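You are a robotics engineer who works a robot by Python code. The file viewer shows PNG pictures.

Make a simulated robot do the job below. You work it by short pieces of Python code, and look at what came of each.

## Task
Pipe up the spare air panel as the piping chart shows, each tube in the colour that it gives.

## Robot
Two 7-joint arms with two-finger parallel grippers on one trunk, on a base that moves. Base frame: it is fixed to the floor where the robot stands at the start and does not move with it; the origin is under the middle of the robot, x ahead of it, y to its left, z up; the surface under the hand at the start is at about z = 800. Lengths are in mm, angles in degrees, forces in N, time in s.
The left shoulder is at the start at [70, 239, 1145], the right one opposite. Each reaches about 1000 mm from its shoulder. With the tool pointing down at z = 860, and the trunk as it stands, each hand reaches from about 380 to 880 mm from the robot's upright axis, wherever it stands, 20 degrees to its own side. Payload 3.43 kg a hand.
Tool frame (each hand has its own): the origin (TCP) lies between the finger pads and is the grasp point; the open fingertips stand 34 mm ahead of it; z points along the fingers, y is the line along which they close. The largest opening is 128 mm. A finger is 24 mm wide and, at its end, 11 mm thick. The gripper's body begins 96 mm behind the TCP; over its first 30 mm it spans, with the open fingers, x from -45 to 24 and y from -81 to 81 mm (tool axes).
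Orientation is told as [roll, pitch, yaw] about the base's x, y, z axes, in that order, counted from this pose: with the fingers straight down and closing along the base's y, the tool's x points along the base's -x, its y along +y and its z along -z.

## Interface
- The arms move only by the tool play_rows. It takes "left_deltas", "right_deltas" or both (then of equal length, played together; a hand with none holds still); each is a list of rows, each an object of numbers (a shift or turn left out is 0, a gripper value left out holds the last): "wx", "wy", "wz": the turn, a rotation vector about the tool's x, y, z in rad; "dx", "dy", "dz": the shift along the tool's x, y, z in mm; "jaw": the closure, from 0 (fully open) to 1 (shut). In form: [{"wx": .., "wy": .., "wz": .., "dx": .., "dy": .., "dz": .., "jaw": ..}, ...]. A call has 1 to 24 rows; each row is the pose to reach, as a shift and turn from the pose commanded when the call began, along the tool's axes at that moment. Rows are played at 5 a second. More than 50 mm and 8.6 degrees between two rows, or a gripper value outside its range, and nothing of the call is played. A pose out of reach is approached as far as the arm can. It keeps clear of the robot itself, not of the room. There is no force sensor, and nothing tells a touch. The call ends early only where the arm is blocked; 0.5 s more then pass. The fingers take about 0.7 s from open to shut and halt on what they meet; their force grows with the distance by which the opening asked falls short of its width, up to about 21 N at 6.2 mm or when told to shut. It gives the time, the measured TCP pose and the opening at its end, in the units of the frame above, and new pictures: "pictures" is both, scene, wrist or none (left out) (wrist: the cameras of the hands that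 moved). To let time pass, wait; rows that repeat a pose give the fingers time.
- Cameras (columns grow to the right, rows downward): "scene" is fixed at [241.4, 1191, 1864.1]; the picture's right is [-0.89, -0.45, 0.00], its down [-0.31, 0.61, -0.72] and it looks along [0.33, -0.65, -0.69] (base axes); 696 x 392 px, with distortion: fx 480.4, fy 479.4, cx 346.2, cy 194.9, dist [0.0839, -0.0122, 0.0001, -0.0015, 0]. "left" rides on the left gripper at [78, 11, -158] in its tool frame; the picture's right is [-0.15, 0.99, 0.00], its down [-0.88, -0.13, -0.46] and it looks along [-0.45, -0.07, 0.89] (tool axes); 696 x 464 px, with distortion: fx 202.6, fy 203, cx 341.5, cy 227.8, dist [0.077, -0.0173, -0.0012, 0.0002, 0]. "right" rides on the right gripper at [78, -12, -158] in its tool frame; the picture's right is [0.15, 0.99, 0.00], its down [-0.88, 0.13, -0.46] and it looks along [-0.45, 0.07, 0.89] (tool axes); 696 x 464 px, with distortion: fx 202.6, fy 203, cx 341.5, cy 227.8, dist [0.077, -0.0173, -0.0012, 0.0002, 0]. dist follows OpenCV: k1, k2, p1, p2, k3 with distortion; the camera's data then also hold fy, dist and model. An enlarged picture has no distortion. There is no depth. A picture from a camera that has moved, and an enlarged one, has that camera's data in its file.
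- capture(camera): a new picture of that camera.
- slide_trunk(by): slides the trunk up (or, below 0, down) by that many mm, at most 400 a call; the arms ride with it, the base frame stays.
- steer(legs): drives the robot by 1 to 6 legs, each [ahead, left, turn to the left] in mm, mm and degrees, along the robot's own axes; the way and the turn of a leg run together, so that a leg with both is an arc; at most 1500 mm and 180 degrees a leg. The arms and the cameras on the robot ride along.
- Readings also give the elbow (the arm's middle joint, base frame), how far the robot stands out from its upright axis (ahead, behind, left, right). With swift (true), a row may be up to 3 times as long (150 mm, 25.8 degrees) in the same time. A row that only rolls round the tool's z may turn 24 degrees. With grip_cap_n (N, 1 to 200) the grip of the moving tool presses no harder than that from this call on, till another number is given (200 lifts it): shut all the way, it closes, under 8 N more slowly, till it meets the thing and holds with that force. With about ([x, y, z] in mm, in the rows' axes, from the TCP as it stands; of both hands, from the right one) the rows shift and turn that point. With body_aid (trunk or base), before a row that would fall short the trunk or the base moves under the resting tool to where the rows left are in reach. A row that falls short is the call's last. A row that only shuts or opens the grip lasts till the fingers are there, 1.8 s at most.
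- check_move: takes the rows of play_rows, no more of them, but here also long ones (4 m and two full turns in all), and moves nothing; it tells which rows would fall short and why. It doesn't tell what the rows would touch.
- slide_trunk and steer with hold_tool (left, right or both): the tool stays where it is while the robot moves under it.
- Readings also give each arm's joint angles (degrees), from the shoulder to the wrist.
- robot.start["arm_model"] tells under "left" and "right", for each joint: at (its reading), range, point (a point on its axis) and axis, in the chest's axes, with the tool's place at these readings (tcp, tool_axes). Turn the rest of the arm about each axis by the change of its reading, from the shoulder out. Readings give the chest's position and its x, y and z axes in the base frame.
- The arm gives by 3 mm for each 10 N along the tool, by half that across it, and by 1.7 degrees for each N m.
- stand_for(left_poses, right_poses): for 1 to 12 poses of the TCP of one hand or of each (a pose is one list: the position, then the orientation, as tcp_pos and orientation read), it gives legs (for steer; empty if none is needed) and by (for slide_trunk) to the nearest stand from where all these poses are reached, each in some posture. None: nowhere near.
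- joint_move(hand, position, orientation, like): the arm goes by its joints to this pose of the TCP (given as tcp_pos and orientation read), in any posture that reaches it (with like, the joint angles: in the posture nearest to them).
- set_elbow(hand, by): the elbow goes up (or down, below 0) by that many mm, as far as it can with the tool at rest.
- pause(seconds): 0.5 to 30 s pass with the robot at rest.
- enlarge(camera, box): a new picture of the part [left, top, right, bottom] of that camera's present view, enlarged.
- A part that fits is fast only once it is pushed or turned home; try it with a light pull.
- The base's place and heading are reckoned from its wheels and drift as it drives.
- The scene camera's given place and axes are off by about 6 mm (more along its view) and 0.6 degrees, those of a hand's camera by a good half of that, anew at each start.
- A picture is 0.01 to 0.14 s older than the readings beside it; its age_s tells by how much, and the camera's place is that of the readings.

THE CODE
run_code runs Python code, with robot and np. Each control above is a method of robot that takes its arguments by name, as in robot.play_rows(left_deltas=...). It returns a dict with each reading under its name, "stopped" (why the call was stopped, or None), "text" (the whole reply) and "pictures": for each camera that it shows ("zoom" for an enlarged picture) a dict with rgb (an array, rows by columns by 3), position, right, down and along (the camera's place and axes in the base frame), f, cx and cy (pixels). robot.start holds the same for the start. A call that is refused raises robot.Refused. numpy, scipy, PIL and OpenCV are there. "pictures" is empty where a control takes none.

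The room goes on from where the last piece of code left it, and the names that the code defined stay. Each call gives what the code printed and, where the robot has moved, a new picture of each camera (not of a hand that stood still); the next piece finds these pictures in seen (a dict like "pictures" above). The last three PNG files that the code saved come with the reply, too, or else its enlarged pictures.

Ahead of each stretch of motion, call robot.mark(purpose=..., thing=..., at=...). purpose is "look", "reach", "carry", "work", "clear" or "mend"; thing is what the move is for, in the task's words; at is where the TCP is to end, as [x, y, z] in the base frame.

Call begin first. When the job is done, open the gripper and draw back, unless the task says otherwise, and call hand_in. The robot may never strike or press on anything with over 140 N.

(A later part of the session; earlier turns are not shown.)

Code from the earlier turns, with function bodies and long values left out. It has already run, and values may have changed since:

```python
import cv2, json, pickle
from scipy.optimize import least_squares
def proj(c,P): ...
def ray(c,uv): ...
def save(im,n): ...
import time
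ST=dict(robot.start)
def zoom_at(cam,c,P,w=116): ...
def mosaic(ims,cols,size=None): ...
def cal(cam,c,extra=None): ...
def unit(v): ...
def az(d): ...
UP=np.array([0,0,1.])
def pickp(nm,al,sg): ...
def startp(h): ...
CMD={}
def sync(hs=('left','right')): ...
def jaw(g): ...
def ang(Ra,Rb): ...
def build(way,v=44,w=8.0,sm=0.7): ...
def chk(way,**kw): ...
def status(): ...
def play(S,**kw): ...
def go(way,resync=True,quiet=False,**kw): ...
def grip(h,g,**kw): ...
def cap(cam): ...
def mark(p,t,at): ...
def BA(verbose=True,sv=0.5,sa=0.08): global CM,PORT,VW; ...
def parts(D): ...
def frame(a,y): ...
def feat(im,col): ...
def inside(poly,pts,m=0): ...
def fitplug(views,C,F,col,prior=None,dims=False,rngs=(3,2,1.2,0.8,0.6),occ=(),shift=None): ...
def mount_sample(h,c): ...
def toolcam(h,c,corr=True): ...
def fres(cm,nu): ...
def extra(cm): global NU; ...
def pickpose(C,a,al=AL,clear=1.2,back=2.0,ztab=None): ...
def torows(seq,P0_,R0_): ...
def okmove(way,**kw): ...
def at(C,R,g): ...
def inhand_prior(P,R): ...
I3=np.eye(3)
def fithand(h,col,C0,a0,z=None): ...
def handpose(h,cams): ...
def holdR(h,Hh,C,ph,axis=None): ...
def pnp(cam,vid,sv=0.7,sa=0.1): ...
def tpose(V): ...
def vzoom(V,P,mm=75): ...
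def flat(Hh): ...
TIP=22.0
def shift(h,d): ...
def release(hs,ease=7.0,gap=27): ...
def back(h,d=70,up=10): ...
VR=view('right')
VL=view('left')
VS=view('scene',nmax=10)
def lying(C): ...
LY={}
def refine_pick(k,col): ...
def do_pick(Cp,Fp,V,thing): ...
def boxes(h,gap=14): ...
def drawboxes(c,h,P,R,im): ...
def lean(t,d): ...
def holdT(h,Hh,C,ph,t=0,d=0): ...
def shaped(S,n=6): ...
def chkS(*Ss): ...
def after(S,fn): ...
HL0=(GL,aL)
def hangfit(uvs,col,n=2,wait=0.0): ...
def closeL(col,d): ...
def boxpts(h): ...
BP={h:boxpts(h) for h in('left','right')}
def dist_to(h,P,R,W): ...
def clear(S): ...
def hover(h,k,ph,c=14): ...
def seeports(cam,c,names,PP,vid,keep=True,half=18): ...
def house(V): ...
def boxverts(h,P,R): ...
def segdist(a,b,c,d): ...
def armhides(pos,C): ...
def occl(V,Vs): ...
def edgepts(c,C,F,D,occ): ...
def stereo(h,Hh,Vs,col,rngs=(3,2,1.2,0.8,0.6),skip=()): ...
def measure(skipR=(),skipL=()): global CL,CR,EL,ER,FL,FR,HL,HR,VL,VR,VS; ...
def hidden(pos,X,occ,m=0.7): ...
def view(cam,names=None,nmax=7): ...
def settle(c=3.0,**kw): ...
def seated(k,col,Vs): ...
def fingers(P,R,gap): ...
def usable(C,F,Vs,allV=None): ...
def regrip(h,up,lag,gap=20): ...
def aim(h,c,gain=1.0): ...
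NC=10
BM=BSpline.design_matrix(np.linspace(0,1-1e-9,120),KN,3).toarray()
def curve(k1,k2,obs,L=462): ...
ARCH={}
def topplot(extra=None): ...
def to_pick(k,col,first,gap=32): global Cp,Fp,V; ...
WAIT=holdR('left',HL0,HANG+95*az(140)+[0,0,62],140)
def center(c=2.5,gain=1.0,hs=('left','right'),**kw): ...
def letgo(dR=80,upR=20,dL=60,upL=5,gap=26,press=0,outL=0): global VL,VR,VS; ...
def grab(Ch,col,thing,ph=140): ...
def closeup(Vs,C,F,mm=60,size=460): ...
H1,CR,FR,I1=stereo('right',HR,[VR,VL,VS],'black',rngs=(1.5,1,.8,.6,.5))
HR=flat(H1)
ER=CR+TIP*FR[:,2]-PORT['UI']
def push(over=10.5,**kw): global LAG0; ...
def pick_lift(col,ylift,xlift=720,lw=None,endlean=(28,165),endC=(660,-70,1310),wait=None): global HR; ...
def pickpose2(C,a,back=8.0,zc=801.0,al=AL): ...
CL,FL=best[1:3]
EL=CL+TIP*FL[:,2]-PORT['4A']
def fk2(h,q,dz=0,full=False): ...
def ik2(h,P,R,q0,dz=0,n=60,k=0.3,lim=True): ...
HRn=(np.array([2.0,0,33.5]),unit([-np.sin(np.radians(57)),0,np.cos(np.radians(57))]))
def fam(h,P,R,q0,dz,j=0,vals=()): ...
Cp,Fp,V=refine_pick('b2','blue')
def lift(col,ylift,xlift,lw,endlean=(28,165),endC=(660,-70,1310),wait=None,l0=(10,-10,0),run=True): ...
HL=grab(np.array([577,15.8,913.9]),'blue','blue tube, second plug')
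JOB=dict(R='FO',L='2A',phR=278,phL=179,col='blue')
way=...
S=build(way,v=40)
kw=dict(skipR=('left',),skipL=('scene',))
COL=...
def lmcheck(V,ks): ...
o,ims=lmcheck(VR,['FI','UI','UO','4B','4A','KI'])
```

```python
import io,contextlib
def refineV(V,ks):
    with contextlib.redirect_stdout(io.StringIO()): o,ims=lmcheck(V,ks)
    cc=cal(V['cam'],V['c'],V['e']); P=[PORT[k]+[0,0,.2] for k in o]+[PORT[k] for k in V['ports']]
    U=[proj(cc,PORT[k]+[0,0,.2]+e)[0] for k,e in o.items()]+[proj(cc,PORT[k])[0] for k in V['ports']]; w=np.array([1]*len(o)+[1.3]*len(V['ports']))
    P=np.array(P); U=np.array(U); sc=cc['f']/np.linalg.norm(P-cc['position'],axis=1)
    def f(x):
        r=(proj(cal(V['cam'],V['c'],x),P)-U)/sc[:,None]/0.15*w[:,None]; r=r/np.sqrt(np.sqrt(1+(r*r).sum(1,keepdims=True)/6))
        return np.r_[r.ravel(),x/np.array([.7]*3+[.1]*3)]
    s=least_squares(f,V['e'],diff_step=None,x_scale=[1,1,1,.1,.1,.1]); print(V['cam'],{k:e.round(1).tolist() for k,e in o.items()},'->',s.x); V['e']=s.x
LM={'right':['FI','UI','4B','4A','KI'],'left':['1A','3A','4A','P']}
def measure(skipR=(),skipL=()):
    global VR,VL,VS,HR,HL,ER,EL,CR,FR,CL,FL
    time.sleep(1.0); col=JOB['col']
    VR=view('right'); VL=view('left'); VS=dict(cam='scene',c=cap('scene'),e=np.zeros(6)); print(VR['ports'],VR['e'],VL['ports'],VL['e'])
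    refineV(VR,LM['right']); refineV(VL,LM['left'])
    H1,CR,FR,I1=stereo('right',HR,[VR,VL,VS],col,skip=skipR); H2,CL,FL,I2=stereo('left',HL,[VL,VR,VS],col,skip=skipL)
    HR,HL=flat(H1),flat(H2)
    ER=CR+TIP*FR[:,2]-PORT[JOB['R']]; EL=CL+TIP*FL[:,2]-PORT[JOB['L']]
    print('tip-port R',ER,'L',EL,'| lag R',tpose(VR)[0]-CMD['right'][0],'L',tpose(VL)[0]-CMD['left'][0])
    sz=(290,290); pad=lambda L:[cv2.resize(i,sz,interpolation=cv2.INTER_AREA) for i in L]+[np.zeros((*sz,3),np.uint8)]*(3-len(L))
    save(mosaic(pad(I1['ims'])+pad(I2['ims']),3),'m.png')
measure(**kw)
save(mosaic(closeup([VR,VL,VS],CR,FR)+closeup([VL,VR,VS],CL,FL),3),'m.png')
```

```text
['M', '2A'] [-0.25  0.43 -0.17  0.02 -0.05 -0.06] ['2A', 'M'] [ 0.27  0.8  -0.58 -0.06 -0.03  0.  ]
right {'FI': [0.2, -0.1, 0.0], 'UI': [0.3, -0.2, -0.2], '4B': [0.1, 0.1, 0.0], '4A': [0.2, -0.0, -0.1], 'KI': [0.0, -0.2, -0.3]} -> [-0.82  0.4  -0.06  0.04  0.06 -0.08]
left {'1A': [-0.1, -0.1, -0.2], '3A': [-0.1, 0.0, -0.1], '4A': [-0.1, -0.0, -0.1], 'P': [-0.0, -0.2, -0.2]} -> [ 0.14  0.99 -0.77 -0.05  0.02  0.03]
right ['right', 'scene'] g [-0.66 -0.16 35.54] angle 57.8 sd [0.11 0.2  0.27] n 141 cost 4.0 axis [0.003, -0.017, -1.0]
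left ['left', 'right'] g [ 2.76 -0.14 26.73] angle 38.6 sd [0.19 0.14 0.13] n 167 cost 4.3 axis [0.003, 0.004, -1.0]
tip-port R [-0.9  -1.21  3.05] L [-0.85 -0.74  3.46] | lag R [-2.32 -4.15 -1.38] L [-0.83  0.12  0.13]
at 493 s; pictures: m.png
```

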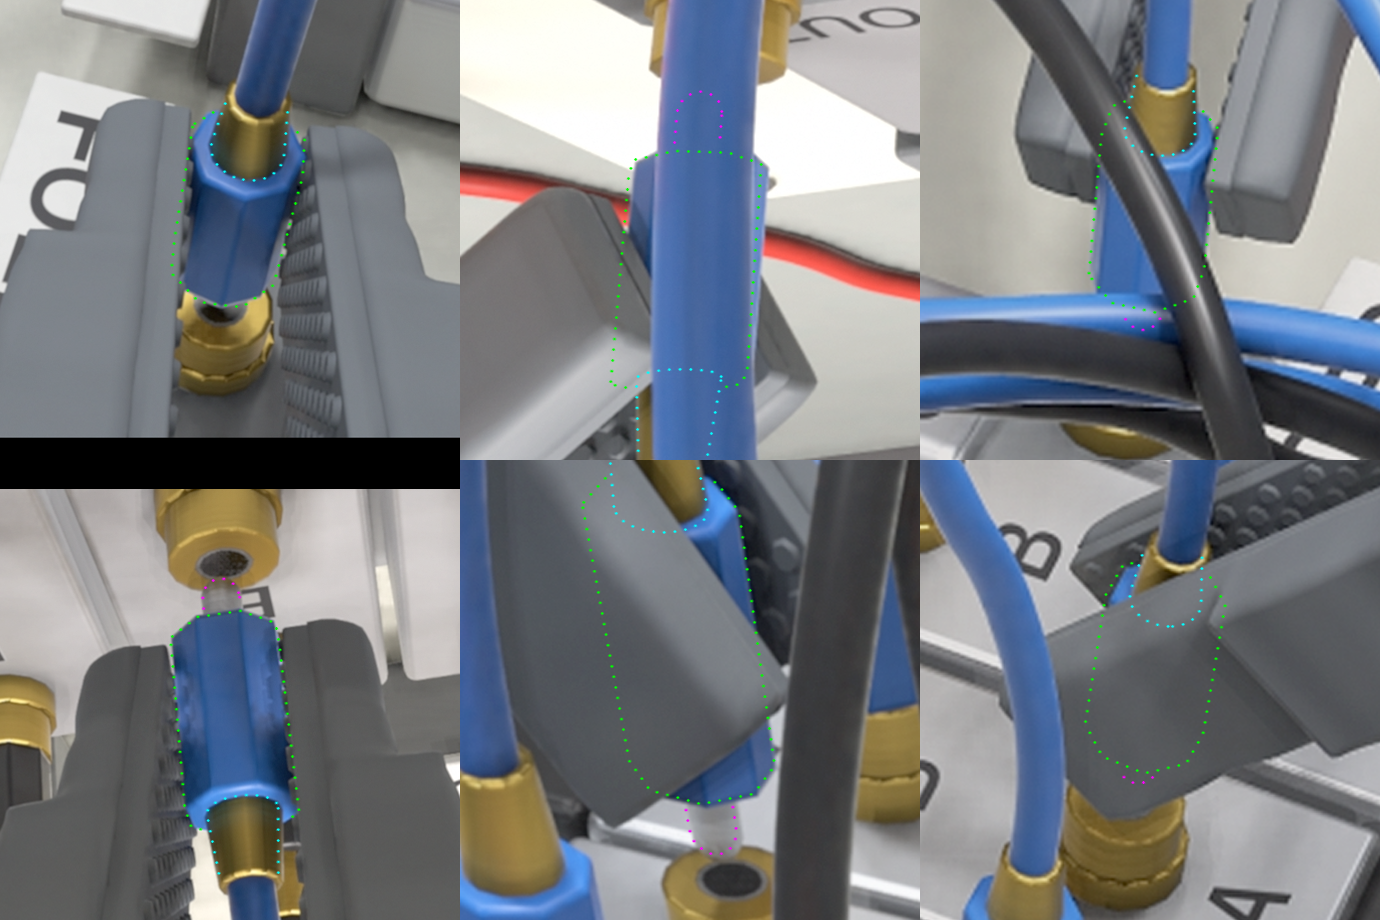

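```python
center(c=1.8,gain=.8,**kw)
```

```text
['M', '2A'] [-0.82  1.11 -0.2  -0.08 -0.08 -0.06] ['2A', 'M'] [-0.17 -0.04  0.16  0.    0.   -0.01]
right {'FI': [0.2, -0.2, -0.0], 'UI': [0.3, -0.3, -0.2], '4B': [0.1, 0.1, 0.0], '4A': [0.1, -0.0, -0.1], 'KI': [-0.1, -0.3, -0.6]} -> [-1.62  1.13 -0.1  -0.02  0.07 -0.11]
left {'1A': [-0.1, 0.0, -0.2], '3A': [-0.1, -0.0, -0.1], '4A': [-0.1, -0.1, -0.1], 'P': [-0.1, 0.1, -0.1]} -> [-0.04  0.07  0.28  0.   -0.03  0.02]
right ['right', 'scene'] g [-1.16 -0.2  37.22] angle 57.2 sd [0.13 0.21 0.29] n 121 cost 6.0 axis [-0.005, 0.01, -1.0]
left ['left', 'right'] g [ 2.83 -0.1  26.59] angle 39.1 sd [0.22 0.14 0.13] n 151 cost 4.4 axis [-0.008, 0.005, -1.0]
tip-port R [-0.25  0.99 -0.25] L [0.38 1.12 2.16] | lag R [-2.05 -4.23 -2.07] L [0.13 1.23 0.43]
at 494 s; pictures: scene, m.png
```

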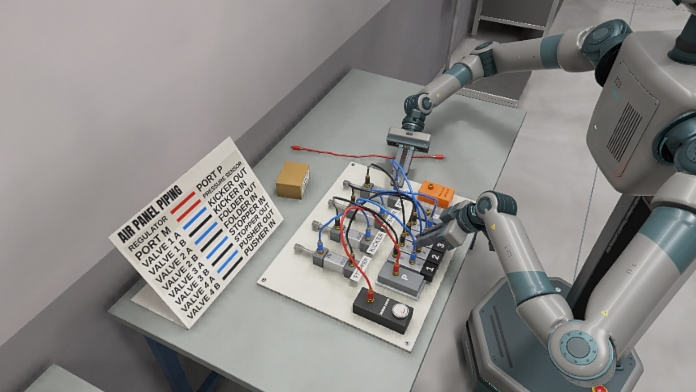

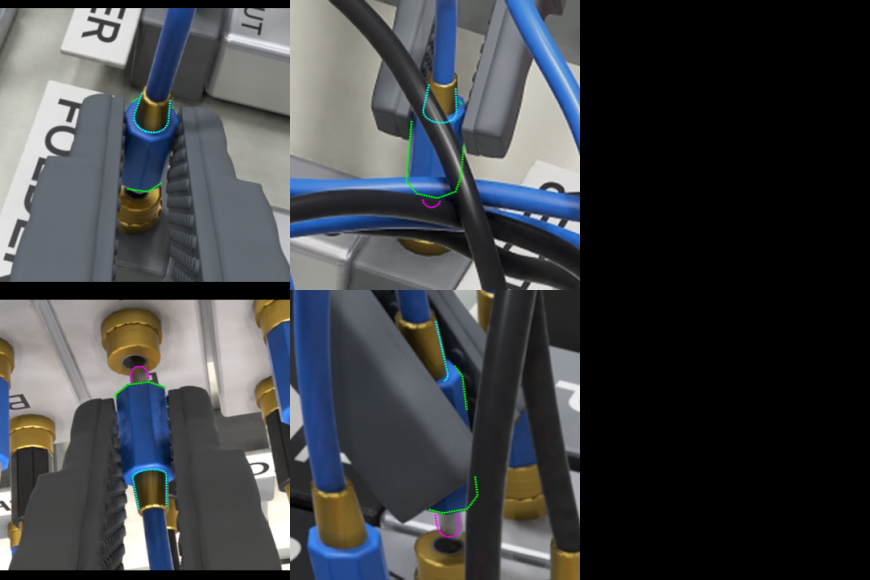

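```python
def stereo(h,Hh,Vs,col,rngs=(3,2,1.2,0.8,0.6),skip=()):
    P,R=tpose(Vs[0]); C=P+R@Hh[0]; F=R@frame(Hh[1],I3[1]); C0=C.copy(); a0=F[:,2].copy()
    zs=usable(C,F,[V for V in Vs if V['cam'] not in skip],Vs); pr0=inhand_prior(P,R)
    d=unit(C0-Vs[0]['c']['position']); one=len(zs)==1
    pr=lambda C,F: np.r_[pr0(C,F),(C-C0)/3.0,(F[:,2]-a0)/(0.01 if one else 0.06),[(C-C0)@d/0.05] if one else []]
    C,F,I=fitplug(zs,C,F,col,prior=pr,shift=[0]+[0.3]*(len(zs)-1),rngs=rngs)
    g=R.T@(C-P); a=R.T@F[:,2]
    print(h,[z['cam'] for z in zs],'g',g,'angle %.1f'%np.degrees(np.arctan2(abs(a[0]),a[2])),'sd',I['sd'][:3],'n',I['n'],'cost %.1f'%I['cost'],'axis',F[:,2].round(3).tolist())
    return (g,a),C,F,I
HR=(np.array([-0.66,0,35.7]),unit([-np.sin(np.radians(57.3)),0,np.cos(np.radians(57.3))]))
kw=dict(skipR=('left','scene'),skipL=('scene',))
measure(**kw)
save(mosaic(closeup([VR,VL,VS],CR,FR)+closeup([VL,VR,VS],CL,FL),3),'m.png')
```

```text
['M', '2A'] [-0.83  1.12 -0.21 -0.08 -0.08 -0.06] ['2A', 'M'] [-0.17 -0.05  0.16  0.    0.   -0.01]
right {'FI': [0.2, -0.2, -0.0], 'UI': [0.3, -0.3, -0.2], '4B': [0.1, 0.1, 0.0], '4A': [0.1, -0.0, -0.1], 'KI': [-0.1, -0.3, -0.6]} -> [-1.66  1.13 -0.07 -0.02  0.08 -0.11]
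left {'1A': [-0.1, 0.0, -0.2], '3A': [-0.1, -0.0, -0.1], '4A': [-0.1, -0.1, -0.1], 'P': [-0.1, 0.0, -0.1]} -> [-0.05  0.07  0.26  0.   -0.02  0.02]
right ['right'] g [-0.61 -0.08 35.72] angle 57.3 sd [0.14 0.1  0.08] n 57 cost 2.1 axis [-0.001, 0.008, -1.0]
left ['left', 'right'] g [ 2.82 -0.14 26.6 ] angle 39.0 sd [0.22 0.15 0.13] n 150 cost 3.9 axis [-0.006, 0.003, -1.0]
tip-port R [0.08 0.03 0.98] L [0.42 1.04 2.16] | lag R [-2.07 -4.21 -2.1 ] L [0.11 1.23 0.44]
at 494 s; pictures: m.png
```

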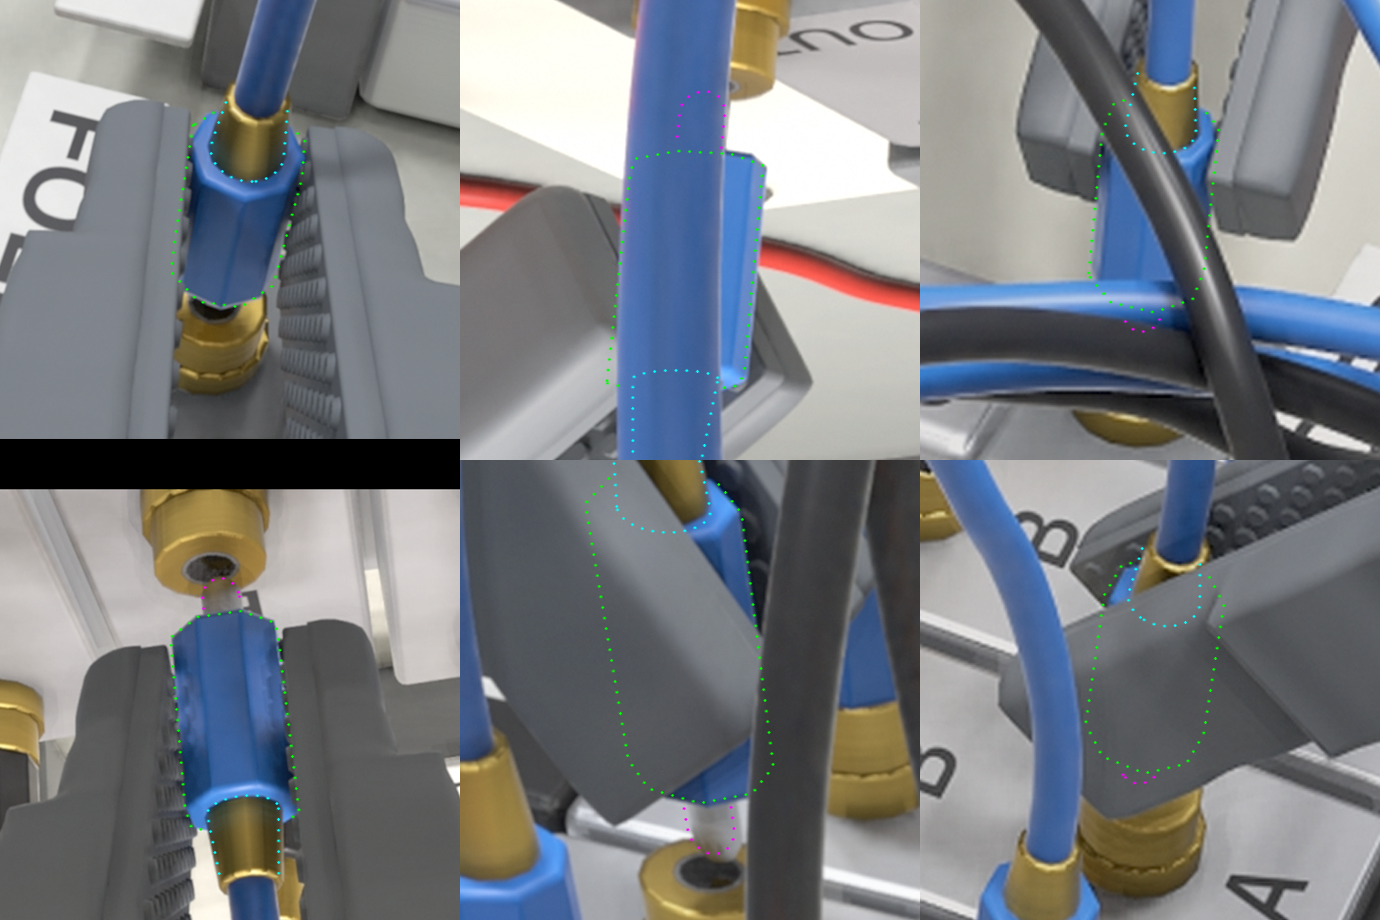

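```python
EL[:2]*=0.57
push(**kw); status()
```

```text
['M'] [-0.23  0.1  -0.08 -0.01 -0.02 -0.01] ['M'] [-0.3  -0.13 -0.18  0.01 -0.03  0.01]
right {'FI': [-0.4, 0.2, -0.1], 'UI': [-0.5, -0.1, -0.4], '4B': [-0.0, -0.0, -0.0], '4A': [0.1, -0.2, -0.3], 'KI': [-0.6, -0.2, -0.7]} -> [-0.39  0.61 -0.74  0.09  0.07 -0.01]
left {'1A': [-0.2, 0.6, -0.2], '3A': [0.0, 0.4, -0.2], '4A': [-0.0, 0.1, -0.2], 'P': [-0.3, 0.7, -0.1]} -> [-0.84  0.06  0.54  0.01 -0.02  0.06]
right ['right'] g [-0.63 -0.04 35.71] angle 57.5 sd [0.13 0.09 0.07] n 55 cost 2.3 axis [0.002, 0.015, -1.0]
left ['left', 'right'] g [ 2.97  0.07 26.7 ] angle 39.0 sd [0.21 0.14 0.14] n 141 cost 4.9 axis [0.002, -0.012, -1.0]
tip-port R [ 0.12 -0.26 -3.74] L [-0.84 -0.07 -4.78] | lag R [-2.08 -4.83  3.85] L [-1.27  0.67  5.7 ]
['M'] [ 0.32  0.18  0.19 -0.02  0.03  0.  ] ['M'] [-0.23  0.31 -0.14 -0.03 -0.03 -0.01]
right {'FI': [-0.5, 0.3, -0.0], 'UI': [-0.6, -0.1, -0.4], '4B': [-0.0, -0.1, -0.2], '4A': [0.1, -0.2, -0.3], 'KI': [-0.7, -0.2, -0.7]} -> [ 0.25  0.88 -0.61  0.11  0.11  0.02]
left {'1A': [-0.1, -0.1, -0.1], '3A': [0.1, 0.2, -0.0], '4A': [0.0, 0.0, -0.0], 'P': [0.0, -0.2, -0.1]} -> [-0.41  0.44 -0.35 -0.01  0.03  0.01]
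right ['right'] g [-0.35 -0.07 35.83] angle 57.8 sd [0.14 0.11 0.09] n 58 cost 3.3 axis [0.001, 0.021, -1.0]
left ['left', 'right'] g [ 2.87 -0.1  26.68] angle 39.4 sd [0.21 0.14 0.13] n 122 cost 4.5 axis [0.002, 0.006, -1.0]
tip-port R [ 0.04  0.56 -8.84] L [-0.71  0.08 -9.12] | lag R [-2.09 -4.59  8.04] L [-1.36  0.55 10.98]
FACE GAP R 0.66 L 0.38 13.5 13.7 net lag 10.1 10.5
L [439.9, 346.6, 898.6] [0.0, -39.6, -1.2] gap 13.7 q [48, 41, -72, 128, 27, -74, 52] el [59, 594, 1042]
R [602.3, 143.1, 895.7] [0.3, 58.9, -81.7] gap 13.5 q [42, 52, -61, 103, -80, 36, -48] el [503, -366, 1064]
at 496 s; pictures: scene, right, left, m.png
```

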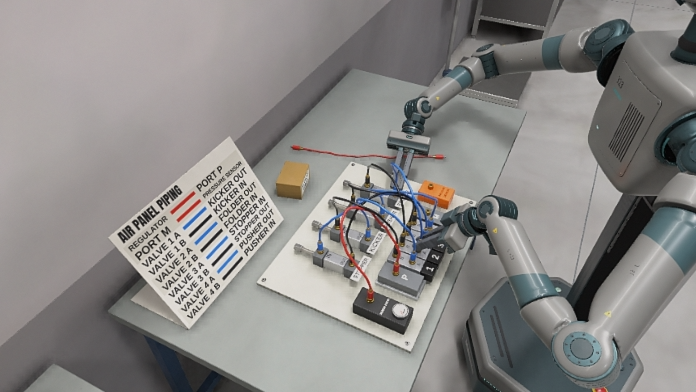

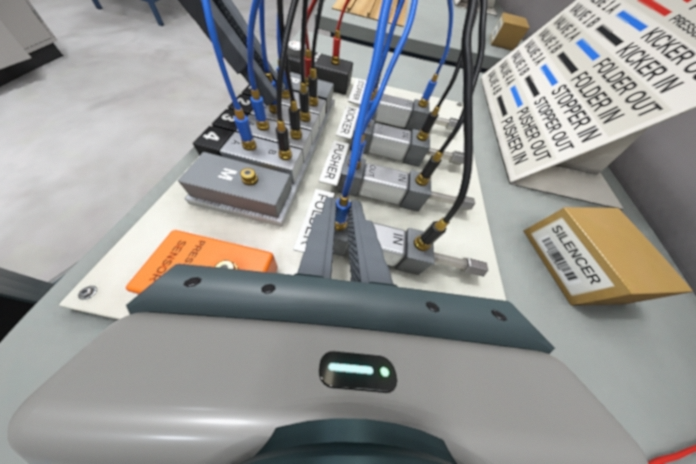

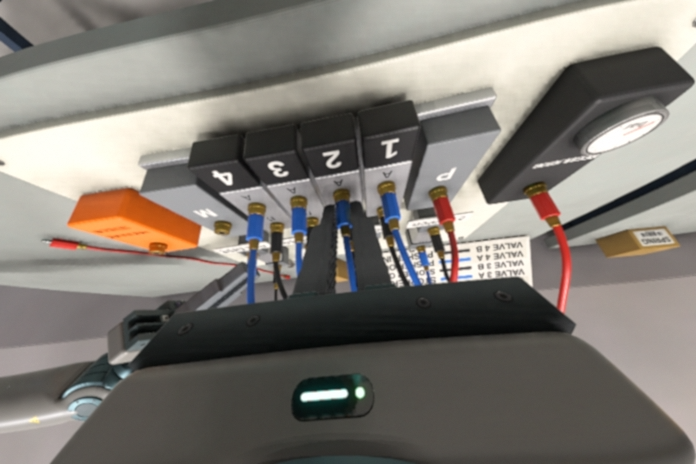

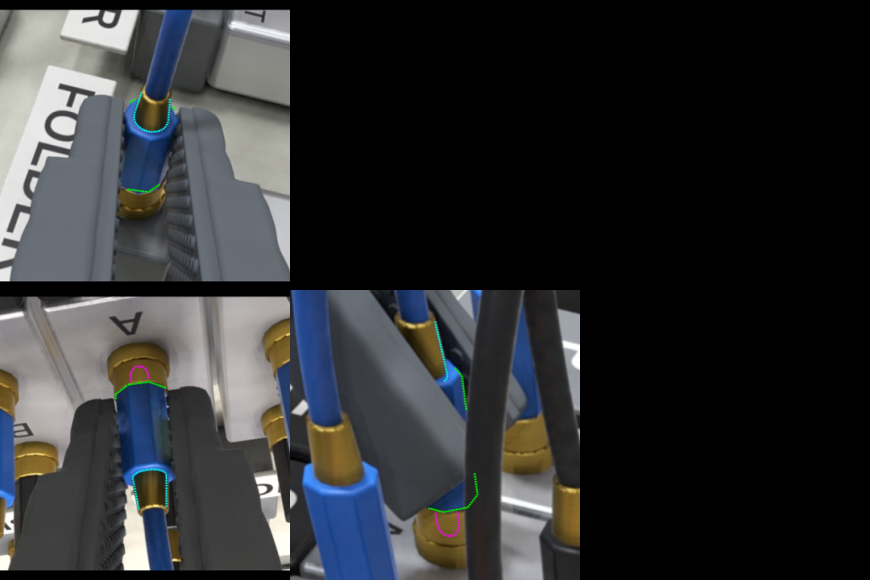

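```python
save(mosaic(closeup([VR,VL,VS],CR,FR)+closeup([VL,VR,VS],CL,FL),3),'m.png')
```

```text
at 496 s; pictures: m.png
```

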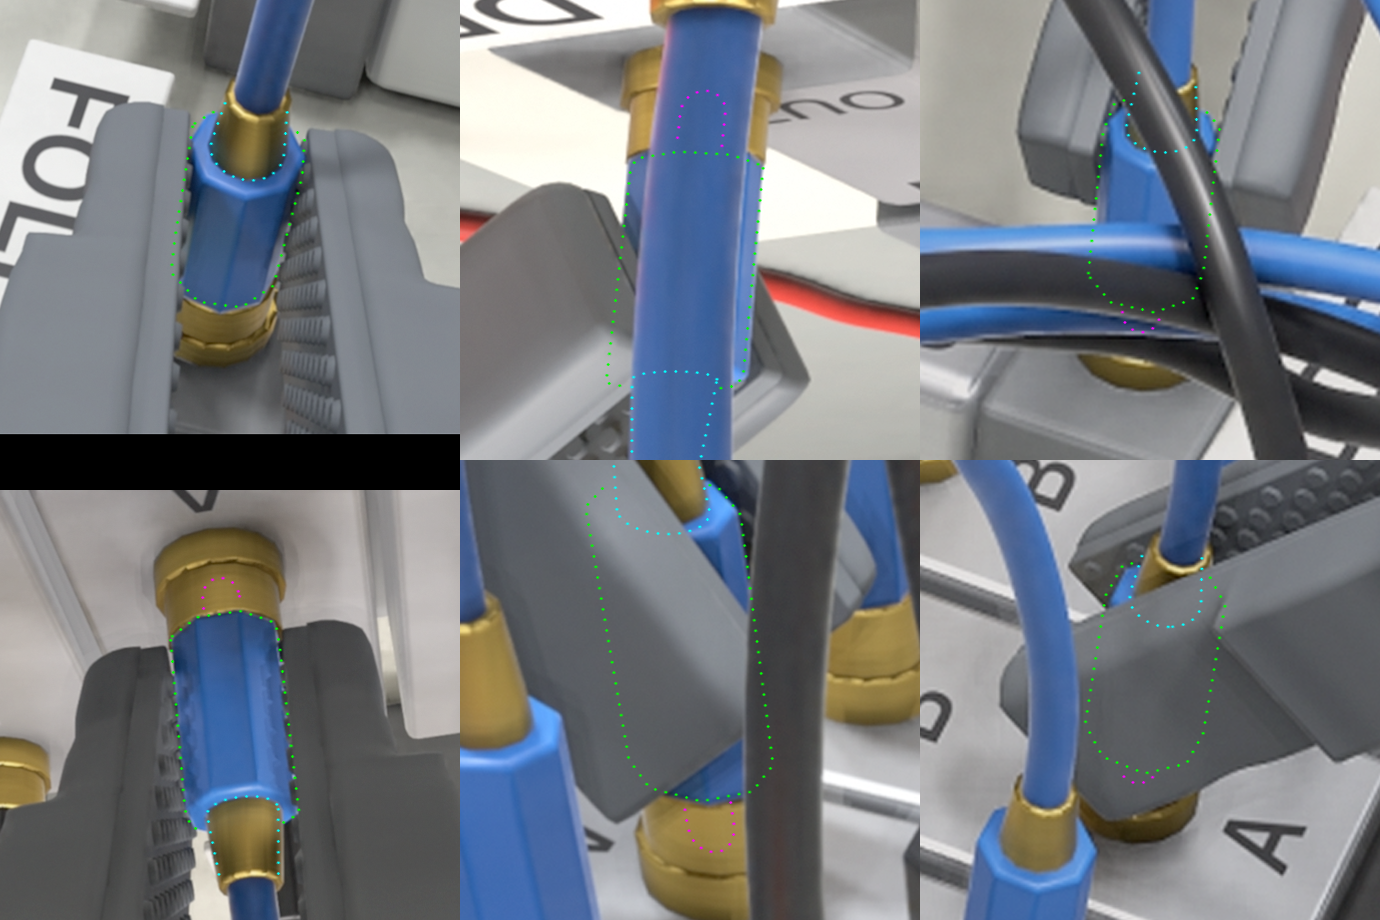

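```python
letgo(dR=85,upR=25,dL=60,upL=3,outL=14)
for k in('2B','1B','3B','3A','4A','1A'): seated(k,COL[k],[VR,VL,VS])
```

```text
L [390.7, 345.8, 946.8] [-0.1, -38.7, -1.0] gap 25.7 q [49, 46, -70, 140, 32, -82, 56] el [40, 615, 1068]
R [611.3, 71.0, 965.8] [-0.1, 57.8, -82.0] gap 26.7 q [43, 63, -56, 110, -72, 40, -48] el [493, -431, 1121]
['PS', 'M'] ['M']
FO ['right', 'left', 'scene'] face-port [0.06 0.08 0.17] tilt 0.2 n 362 cost 17.4
2A ['left', 'right', 'scene'] face-port [-0.07  0.03  0.29] tilt 1.4 n 468 cost 22.3
2B ['right', 'left', 'scene'] face-port [-0.1  -0.45  0.4 ] tilt 1.7 n 390 cost 23.7
1B ['right', 'left', 'scene'] face-port [-0.32 -0.04  0.19] tilt 0.5 n 333 cost 17.4
3B ['right', 'left', 'scene'] face-port [-0.05 -0.06  0.2 ] tilt 0.2 n 284 cost 13.0
3A ['right', 'left', 'scene'] face-port [-0.01  0.02  0.15] tilt 1.0 n 433 cost 15.9
4A ['right', 'left', 'scene'] face-port [ 0.05 -0.03  0.13] tilt 0.7 n 451 cost 18.9
1A ['right', 'left', 'scene'] face-port [-0.05  0.11  0.25] tilt 0.5 n 426 cost 19.0
at 499 s; pictures: scene, right, left, m.png
```

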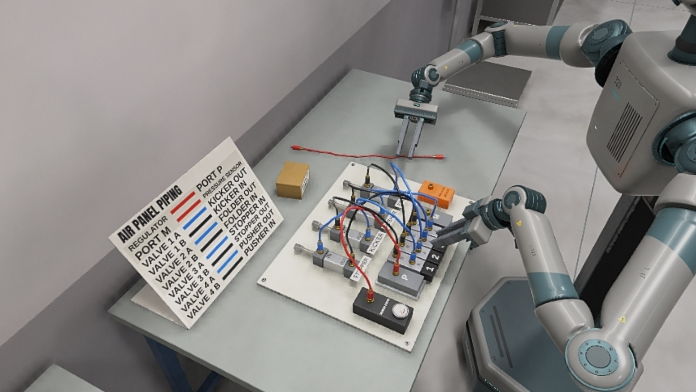

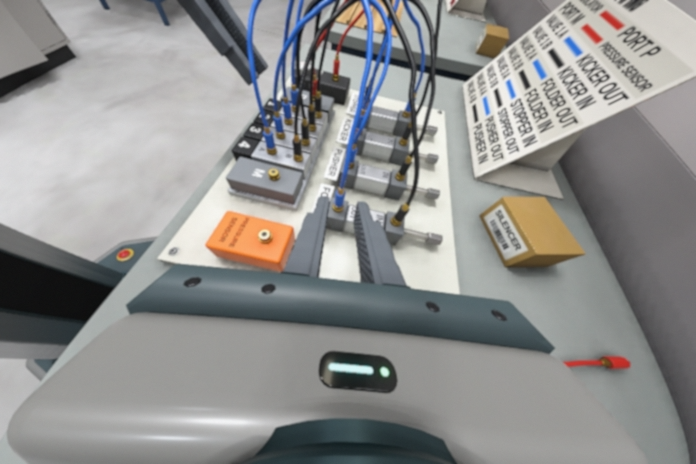

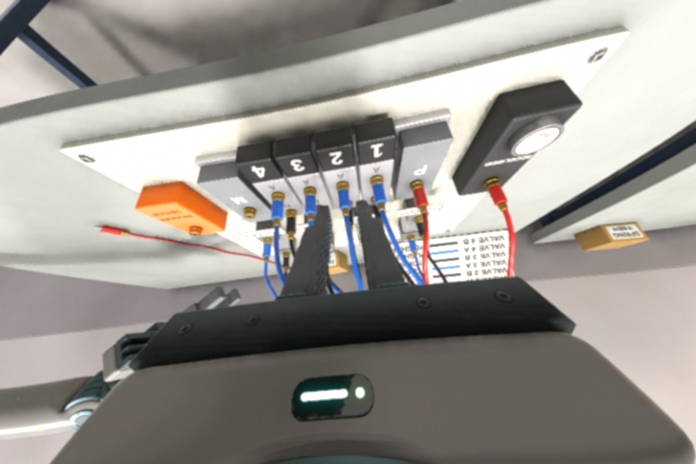

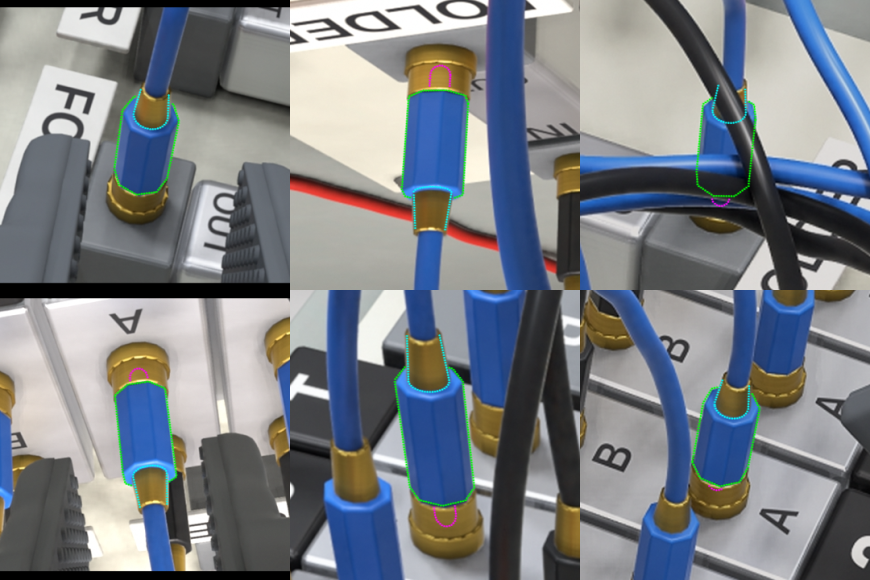

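```python
r=robot.enlarge(camera='scene',box=[345,145,455,265]); zS=cal('scene',r['pictures']['zoom']); save(zS['rgb'],'m.png'); print(zS['rgb'].shape)
r=robot.enlarge(camera='right',box=[200,0,500,240]); zR=cal('right',r['pictures']['zoom'],VR['e']); save(zR['rgb'],'m2.png'); print(zR['rgb'].shape)
```

```text
(390, 696, 3)
(460, 696, 3)
at 499 s; pictures: m.png, m2.png
```

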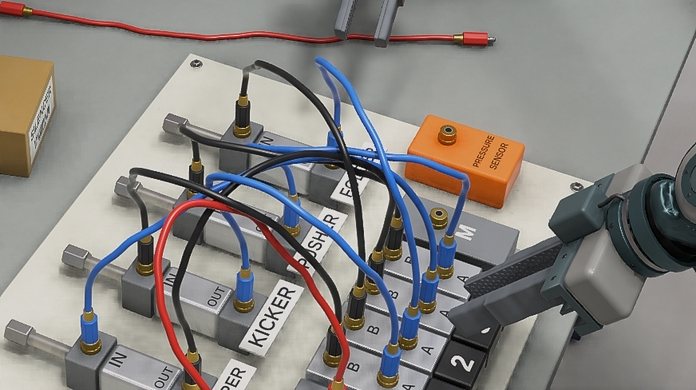

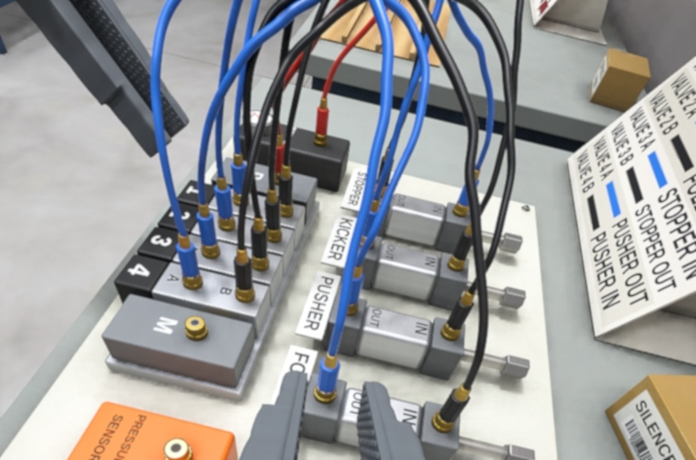

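```python
A2=curve('2A','FO',[(zS,[(413,290),(412,265),(400,205),(383,160),(362,115),(340,78),(319,60),(330,85),(338,110)]),(zR,[(343,315),(360,240),(374,170),(387,100),(386,40),(377,5),(217,165),(219,100),(226,45),(236,3)])])
B2=curve('2B','FI',[(zS,[(360,255),(356,205),(343,150),(320,105),(290,77),(258,63),(245,75)]),(zR,[(480,350),(482,300),(475,220),(473,150),(463,90),(440,40),(415,5),(274,170),(277,110),(285,50),(290,10)])])
A4=curve('4A','UO',[(zS,[(458,215),(467,185),(455,171),(420,161),(380,156),(330,150),(295,152),(287,170)]),(zR,[(172,200),(159,130),(155,70),(162,25),(173,2),(385,215),(410,150),(426,90),(420,40),(400,8)])])
AR=np.vstack([A2,B2,A4])
def armin(h,P,R): 
    d=dist_to(h,P,R,AR); i=d.argmin(); return int(d[i]),AR[i].round().tolist()
for dy,dx in((0,0),(-30,10),(-50,10)):
    W_=(WAIT[0]+[dx,dy,0],WAIT[1]); G_=holdR('left',HL0,[577+dx,16+dy,914],140); print(dy,dx,armin('left',*W_),armin('left',*G_))
HLn=(np.array([2.5,0,26.7]),HL0[1])
for ph in(165,175,185,195):
    P,R=holdR('left',HLn,PORT['M']+[0,0,12.5],ph); print('M',ph,armin('left',P,R))
    for pr in(260,270,285):
        P2,R2=holdR('right',HRn,PORT['PS']+[0,0,12.5],pr); print('    PS',pr,int(dist_to('right',P2,R2,BP['left']@R.T+P).min()))
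ch0=np.array(ST['chest position']); CA=np.array(ST['chest axes']).T; qR=np.array(ST['right_joint angles']); qL=np.array(ST['left_joint angles'])
for pr in(260,270,285,300): print(pr,[np.round(x) for x in ik2('right',*holdR('right',HRn,PORT['PS']+[0,0,30],pr),qR,0,k=.1)])
for ph in(165,175,185,195): print(ph,[np.round(x) for x in ik2('left',*holdR('left',HLn,PORT['M']+[0,0,30],ph),qL,0,k=.1)])
```

```text
2A FO res 3.0 [[456, 345, 899], [457, 350, 945], [467, 353, 991], [489, 345, 1030], [520, 324, 1056], [555, 294, 1064], [583, 261, 1050], [598, 229, 1020], [601, 202, 982], [599, 181, 940]]
2B FI res 2.0 [[504, 345, 899], [504, 352, 945], [509, 355, 991], [525, 344, 1030], [556, 320, 1050], [595, 294, 1049], [628, 268, 1031], [651, 239, 1004], [670, 209, 973], [686, 184, 938]]
4A UO res 21.6 [[457, 255, 899], [458, 234, 935], [497, 233, 949], [528, 230, 960], [505, 193, 999], [510, 183, 1047], [559, 199, 1070], [609, 214, 1048], [611, 221, 994], [598, 244, 941]]
0 0 (36, [513.0, 184.0, 1051.0]) (14, [516.0, 185.0, 1054.0])
-30 10 (35, [508.0, 182.0, 1044.0]) (43, [516.0, 185.0, 1054.0])
-50 10 (48, [506.0, 182.0, 1040.0]) (61, [513.0, 184.0, 1051.0])
M 165 (0, [455.0, 237.0, 930.0])
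    PS 260 77
    PS 270 80
    PS 285 83
M 175 (2, [459.0, 232.0, 937.0])
    PS 260 79
    PS 270 82
    PS 285 84
M 185 (7, [458.0, 234.0, 935.0])
    PS 260 81
    PS 270 84
    PS 285 85
M 195 (13, [458.0, 234.0, 935.0])
    PS 260 78
    PS 270 80
    PS 285 84
260 [array([  11.,   60.,  -39.,  133., -133.,   36.,    5.]), np.float64(0.0), np.float64(11.0)]
270 [array([  31.,   67.,  -61.,  127., -112.,   25.,  -12.]), np.float64(0.0), np.float64(17.0)]
285 [array([ 35.,  64., -60., 118., -77.,  36., -52.]), np.float64(0.0), np.float64(26.0)]
300 [array([ 39.,  59., -58., 108., -65.,  53., -70.]), np.float64(0.0), np.float64(36.0)]
165 [array([ 55.,  25., -80., 127.,  31., -80.,  51.]), np.float64(0.0), np.float64(17.0)]
175 [array([ 55.,  22., -82., 128.,  26., -87.,  63.]), np.float64(0.0), np.float64(16.0)]
185 [array([ 57.,  18., -86., 127.,  23., -95.,  75.]), np.float64(0.0), np.float64(17.0)]
195 [array([  60.,   14.,  -90.,  125.,   24., -101.,   88.]), np.float64(0.0), np.float64(14.0)]
at 499 s; pictures: none, as the robot has not moved
```

```python
print(list(ARCH)); 
def curve2(k1,k2,obs,L=462,lean=(0,60,0)):
    A=PORT[k1]+[0,0,35]; B=PORT[k2]+[0,0,35]; d=np.linalg.norm(A-B); t=np.linspace(0,1,NC)[1:-1]
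    X0=A+(B-A)*((1-np.cos(np.pi*t))/2)[:,None]+np.outer(np.sin(np.pi*t),[0,0,np.sqrt(max(L*L-d*d,1))/2.3])+np.outer(np.sin(np.pi*t)**2,lean)
    rays=[(c['position'],ray(c,uv)) for c,uvs in obs for uv in uvs]
    def f(x):
        Q=np.vstack([A,x.reshape(-1,3),B]); X=BM@Q; s=np.linalg.norm(np.diff(X,axis=0),axis=1); r=[]
        for p,dd in rays:
            Y=np.cross(X-p,dd); a=Y[:-1]; b=Y[1:]-a; u=np.clip(-(a*b).sum(1)/((b*b).sum(1)+1e-9),0,1); r.append(np.linalg.norm(a+b*u[:,None],axis=1).min()/2)
        return np.r_[r,(s-L/119)*1.0,np.diff(X,2,axis=0).ravel()*3,(Q[1]-A)[:2]/4,(Q[-2]-B)[:2]/4]
    s=least_squares(f,X0.ravel(),max_nfev=80); X=BM@np.vstack([A,s.x.reshape(-1,3),B]); print(k1,k2,'res',(s.fun[:len(rays)]*2).round(),X[::12].round().astype(int).tolist()); return X
for ln in((0,60,0),(0,0,0),(0,100,-30)):
    A4=curve2('4A','UO',[(zS,[(458,215),(467,185),(455,171),(420,161),(380,156),(287,170)]),(zR,[(172,200),(159,130),(155,70),(162,25),(173,2),(385,215),(410,150),(426,90),(420,40),(400,8)])],lean=ln)
r=robot.enlarge(camera='left',box=[200,150,400,310]); zL=cal('left',r['pictures']['zoom'],VL['e']); im=zL['rgb'].copy()
for X,cl in((A4,(255,255,0)),(A2,(0,255,0))):
    for p in proj(zL,X[::2]): cv2.circle(im,(int(p[0]),int(p[1])),2,cl,-1)
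save(im,'m.png')
```

```text
['P', '3B', '3A', '4A', '4B', '1A', '1B']
4A UO res [0. 1. 0. 1. 1. 1. 1. 1. 0. 0. 0. 2. 1. 1. 1. 1.] [[457, 255, 899], [449, 263, 944], [444, 281, 987], [456, 307, 1022], [488, 334, 1041], [531, 347, 1046], [576, 341, 1040], [609, 319, 1018], [617, 294, 982], [608, 276, 940]]
4A UO res [0. 1. 0. 1. 1. 1. 1. 1. 0. 0. 0. 2. 1. 1. 1. 1.] [[457, 255, 899], [449, 263, 944], [444, 281, 987], [456, 307, 1022], [488, 334, 1041], [531, 347, 1046], [576, 341, 1040], [609, 319, 1018], [617, 294, 982], [608, 276, 940]]
4A UO res [0. 1. 0. 1. 1. 1. 1. 1. 0. 0. 0. 2. 1. 1. 1. 1.] [[457, 255, 899], [449, 263, 944], [444, 281, 987], [456, 307, 1022], [488, 334, 1041], [531, 347, 1046], [576, 341, 1040], [609, 319, 1018], [617, 294, 982], [608, 276, 940]]
at 499 s; pictures: m.png
```

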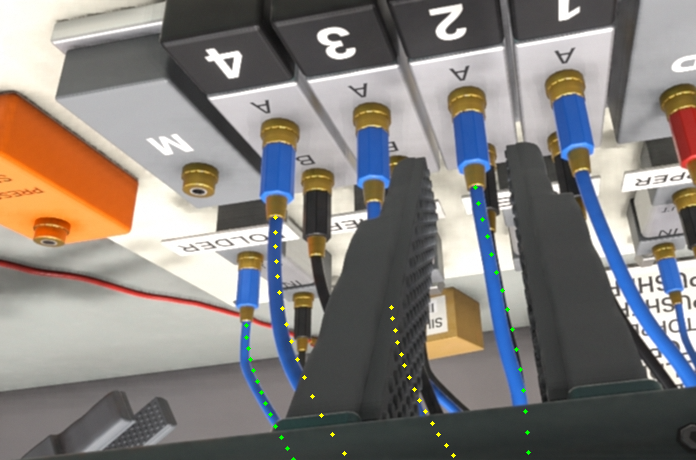

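```python
AR=np.vstack([A2,B2,A4])
print(armin('left',*WAIT),armin('left',*holdR('left',HL0,[577,16,914],140)),[armin('left',*holdR('left',HLn,PORT['M']+[0,0,12.5],ph)) for ph in(175,180,185)])
cs=cal('scene',cap('scene')); C,F=LY['r1n']; zz=cal('scene',zoom_at('scene',cs,C,w=50)); C2,F2,I=fitplug([zz],C,F,'red',prior=lying(0),rngs=(8,5,3,2,1.2,.8)); print(C2,C2-C,F2[:,2],I['n'],LY['r1'][0])
LY['r1f']=(C2,F2); to_pick('r1f','red',[0,-70,10])
```

```text
(106, [451.0, 300.0, 1015.0]) (75, [600.0, 192.0, 965.0]) [(2, [445.0, 285.0, 994.0]), (7, [445.0, 287.0, 997.0]), (13, [445.0, 285.0, 994.0])]
[ 554.16 -123.23  807.22] [-0.19  0.57  0.  ] [-0.91 -0.41 -0.  ] 171 [ 555.98 -123.72  807.1 ]
21 rows; every row is in reach
20 rows t 503.8 {'right': ([0.1, 1.4, 0.3], np.float64(0.54))}
L [390.9, 345.7, 946.3] [-0.1, -38.7, -1.0] gap 25.7 q [49, 46, -70, 140, 32, -82, 56] el [40, 615, 1068]
R [592.3, -104.6, 873.4] [-0.3, -35.0, -155.0] gap 31.5 q [66, 52, -85, 90, -81, 102, 42] el [557, -336, 1156]
r1f moved [ 2.09 -0.36  0.1 ] az 203.6 n 131 cost 10.4 cam-tcp [ 1.33 -1.55 -0.65]
at 504 s; pictures: scene, right, m.png
```

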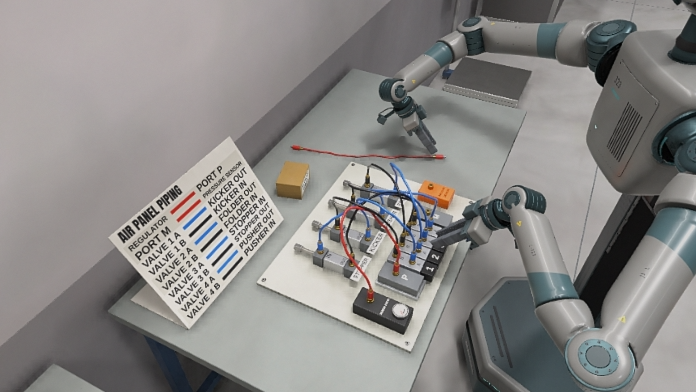

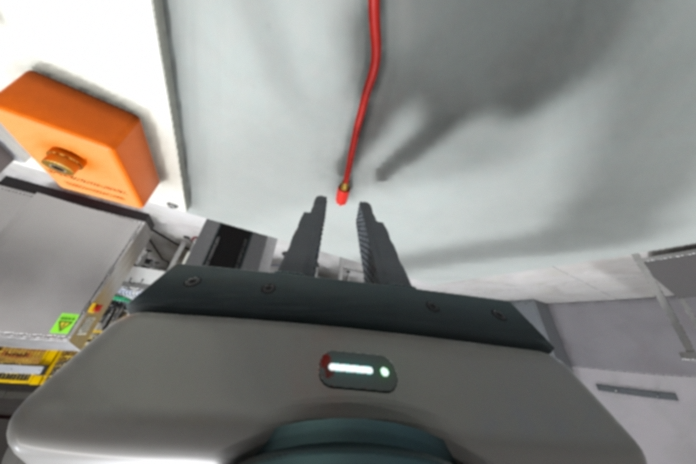

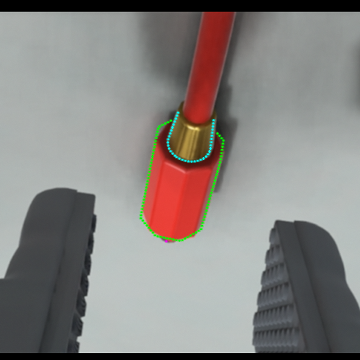

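```python
g,a=do_pick(Cp,Fp,V,'red tube, first plug'); HR=(g*[1,0,1],unit([-np.sin(np.radians(57)),0,np.cos(np.radians(57))]))
LW=[holdR('left',HL0,[410,175,965],170),holdR('left',HL0,[425,135,975],158),holdR('left',HL0,[440,115,980],150),holdR('left',HL0,[468,90,978],143)]
S1,S2=lift('red',-95,730,LW,l0=(-8,-8,4),run=False)
print([armin('left',P,R)[0] for P,R,j in S1['left']+S2['left']])
```

```text
5 rows t 505.3 {'right': ([1.6, 0.4, 0.1], np.float64(0.43))}
right gap 13.7
expected in tool [ 2.04  0.56 35.84] pose [ 573.27 -115.59  837.91] [   0.08  -34.83 -156.69]
[20, 17] every row is in reach
[36, 40, 41, 41, 34, 31, 27, 26, 34, 48, 63, 76, 82, 87, 91, 96, 101, 105, 105, 105, 103, 101, 98, 96, 93, 93, 93, 95, 96, 97, 98, 100, 102, 104, 105, 106, 106]
at 506 s; pictures: scene, right
```

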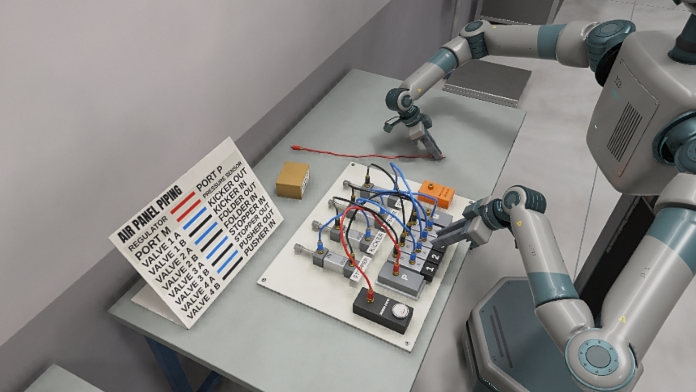

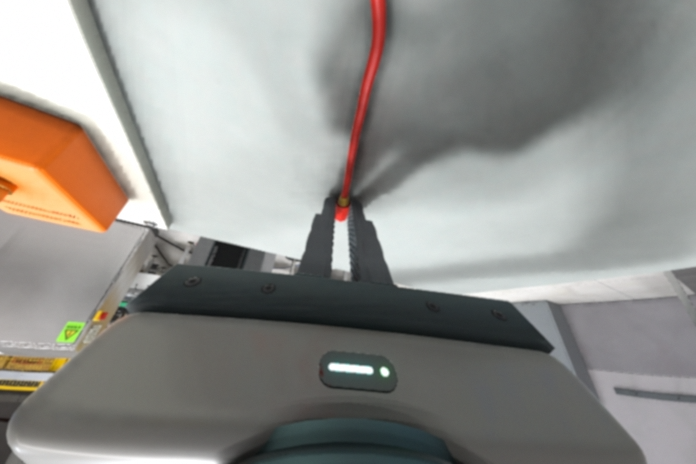

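```python
S1,S2=lift('red',-95,730,LW,l0=(-8,-8,4))
```

```text
[20, 17] every row is in reach
L [475.1, 83.6, 999.7] [-0.4, -38.0, -40.2] gap 55.9 q [62, 13, -75, 124, 50, -79, 34] el [256, 479, 1076]
R [652.1, -96.6, 1327.3] [37.4, 42.2, -60.7] gap 13.6 q [86, 83, -50, 116, -68, 68, -39] el [436, -519, 1280]
at 515 s; pictures: scene, right, left
```

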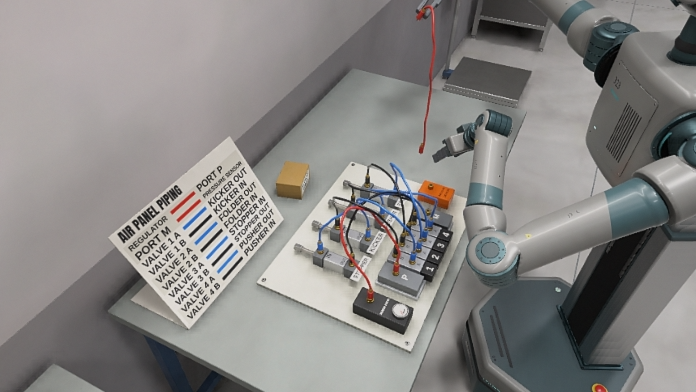

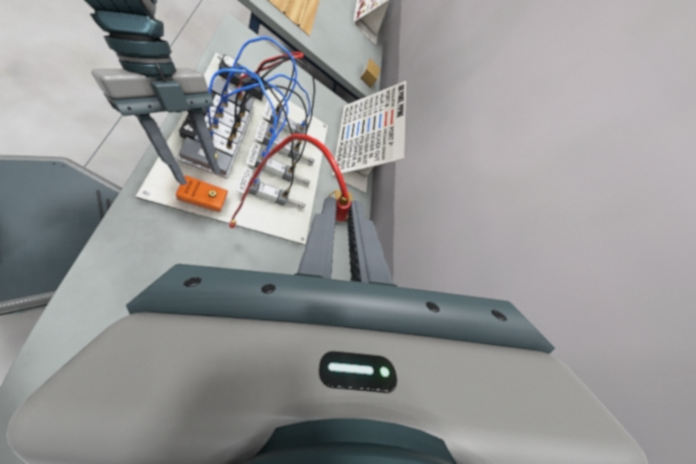

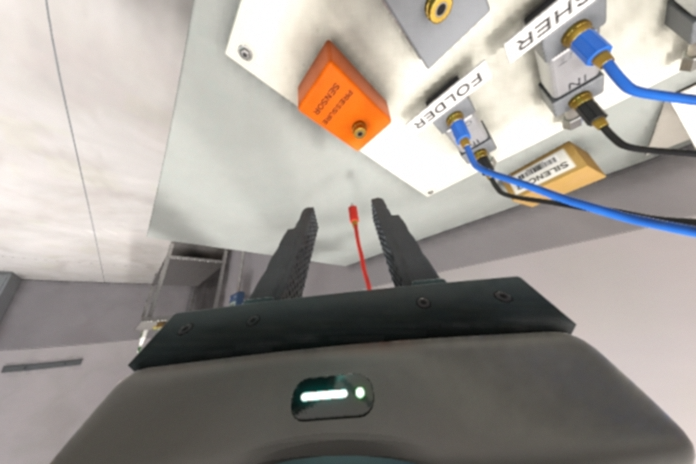

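```python
X=hangfit({'scene':(422,149),'right':(232,223),'left':(353,214)},'red',n=4)
```

```text
rough [579.17   7.02 918.57] [4.1, 1.3, 3.6]
[581.92  31.5  921.79] [5.4, 2.6, 4.1] fit [582.45  31.29 920.66] [ 0.03  0.02 -1.  ] sh [-3.8  -4.39 -2.72 -2.88 -2.03 -2.01]
[579.59  36.22 920.27] [1.1, 0.8, 1.4] fit [579.69  36.43 920.03] [ 0.02  0.05 -1.  ] sh [-0.08 -2.1  -0.29 -1.02 -0.72 -0.88]
[581.77  27.25 918.15] [0.5, 0.6, 0.7] fit [582.68  27.19 917.71] [ 0.02  0.02 -1.  ] sh [ 0.58 -0.51  0.24 -1.24 -0.77  0.24]
[582.16  26.98 917.79] [0.4, 0.5, 0.7] fit [583.1   27.32 917.33] [ 0.03  0.02 -1.  ] sh [ 0.75 -0.71  0.08 -0.91 -1.07  0.39]
at 525 s; pictures: m.png
```

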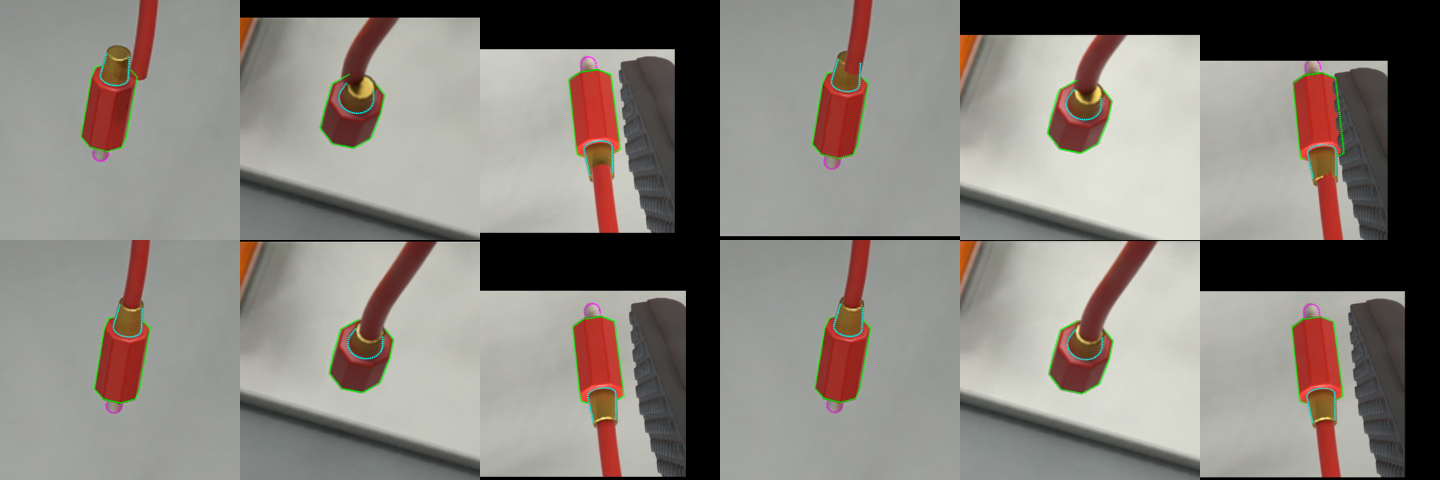

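```python
X=hangfit({'scene':(422,152),'right':(232,218),'left':(362,212)},'red',n=2)
if np.linalg.norm(X[0]-X[1])<2.5:
    Ch=X.mean(0)+[0,0,0.3]; print(armin('left',*holdR('left',HL0,Ch,140)))
    HL=grab(Ch,'red','red tube, second plug'); status()
```

```text
rough [576.31  21.99 920.66] [1.8, 2.7, 3.7]
[582.49  25.45 914.72] [0.6, 0.4, 0.8] fit [583.16  25.93 914.15] [ 0.02  0.03 -1.  ] sh [ 0.38 -1.51 -0.23 -1.17 -1.13 -0.17]
[582.04  18.33 912.46] [0.5, 0.2, 0.6] fit [583.77  17.89 911.56] [ 0.02  0.01 -1.  ] sh [ 1.22  0.33  0.68 -1.06 -0.5   0.53]
at 530 s; pictures: m.png
```

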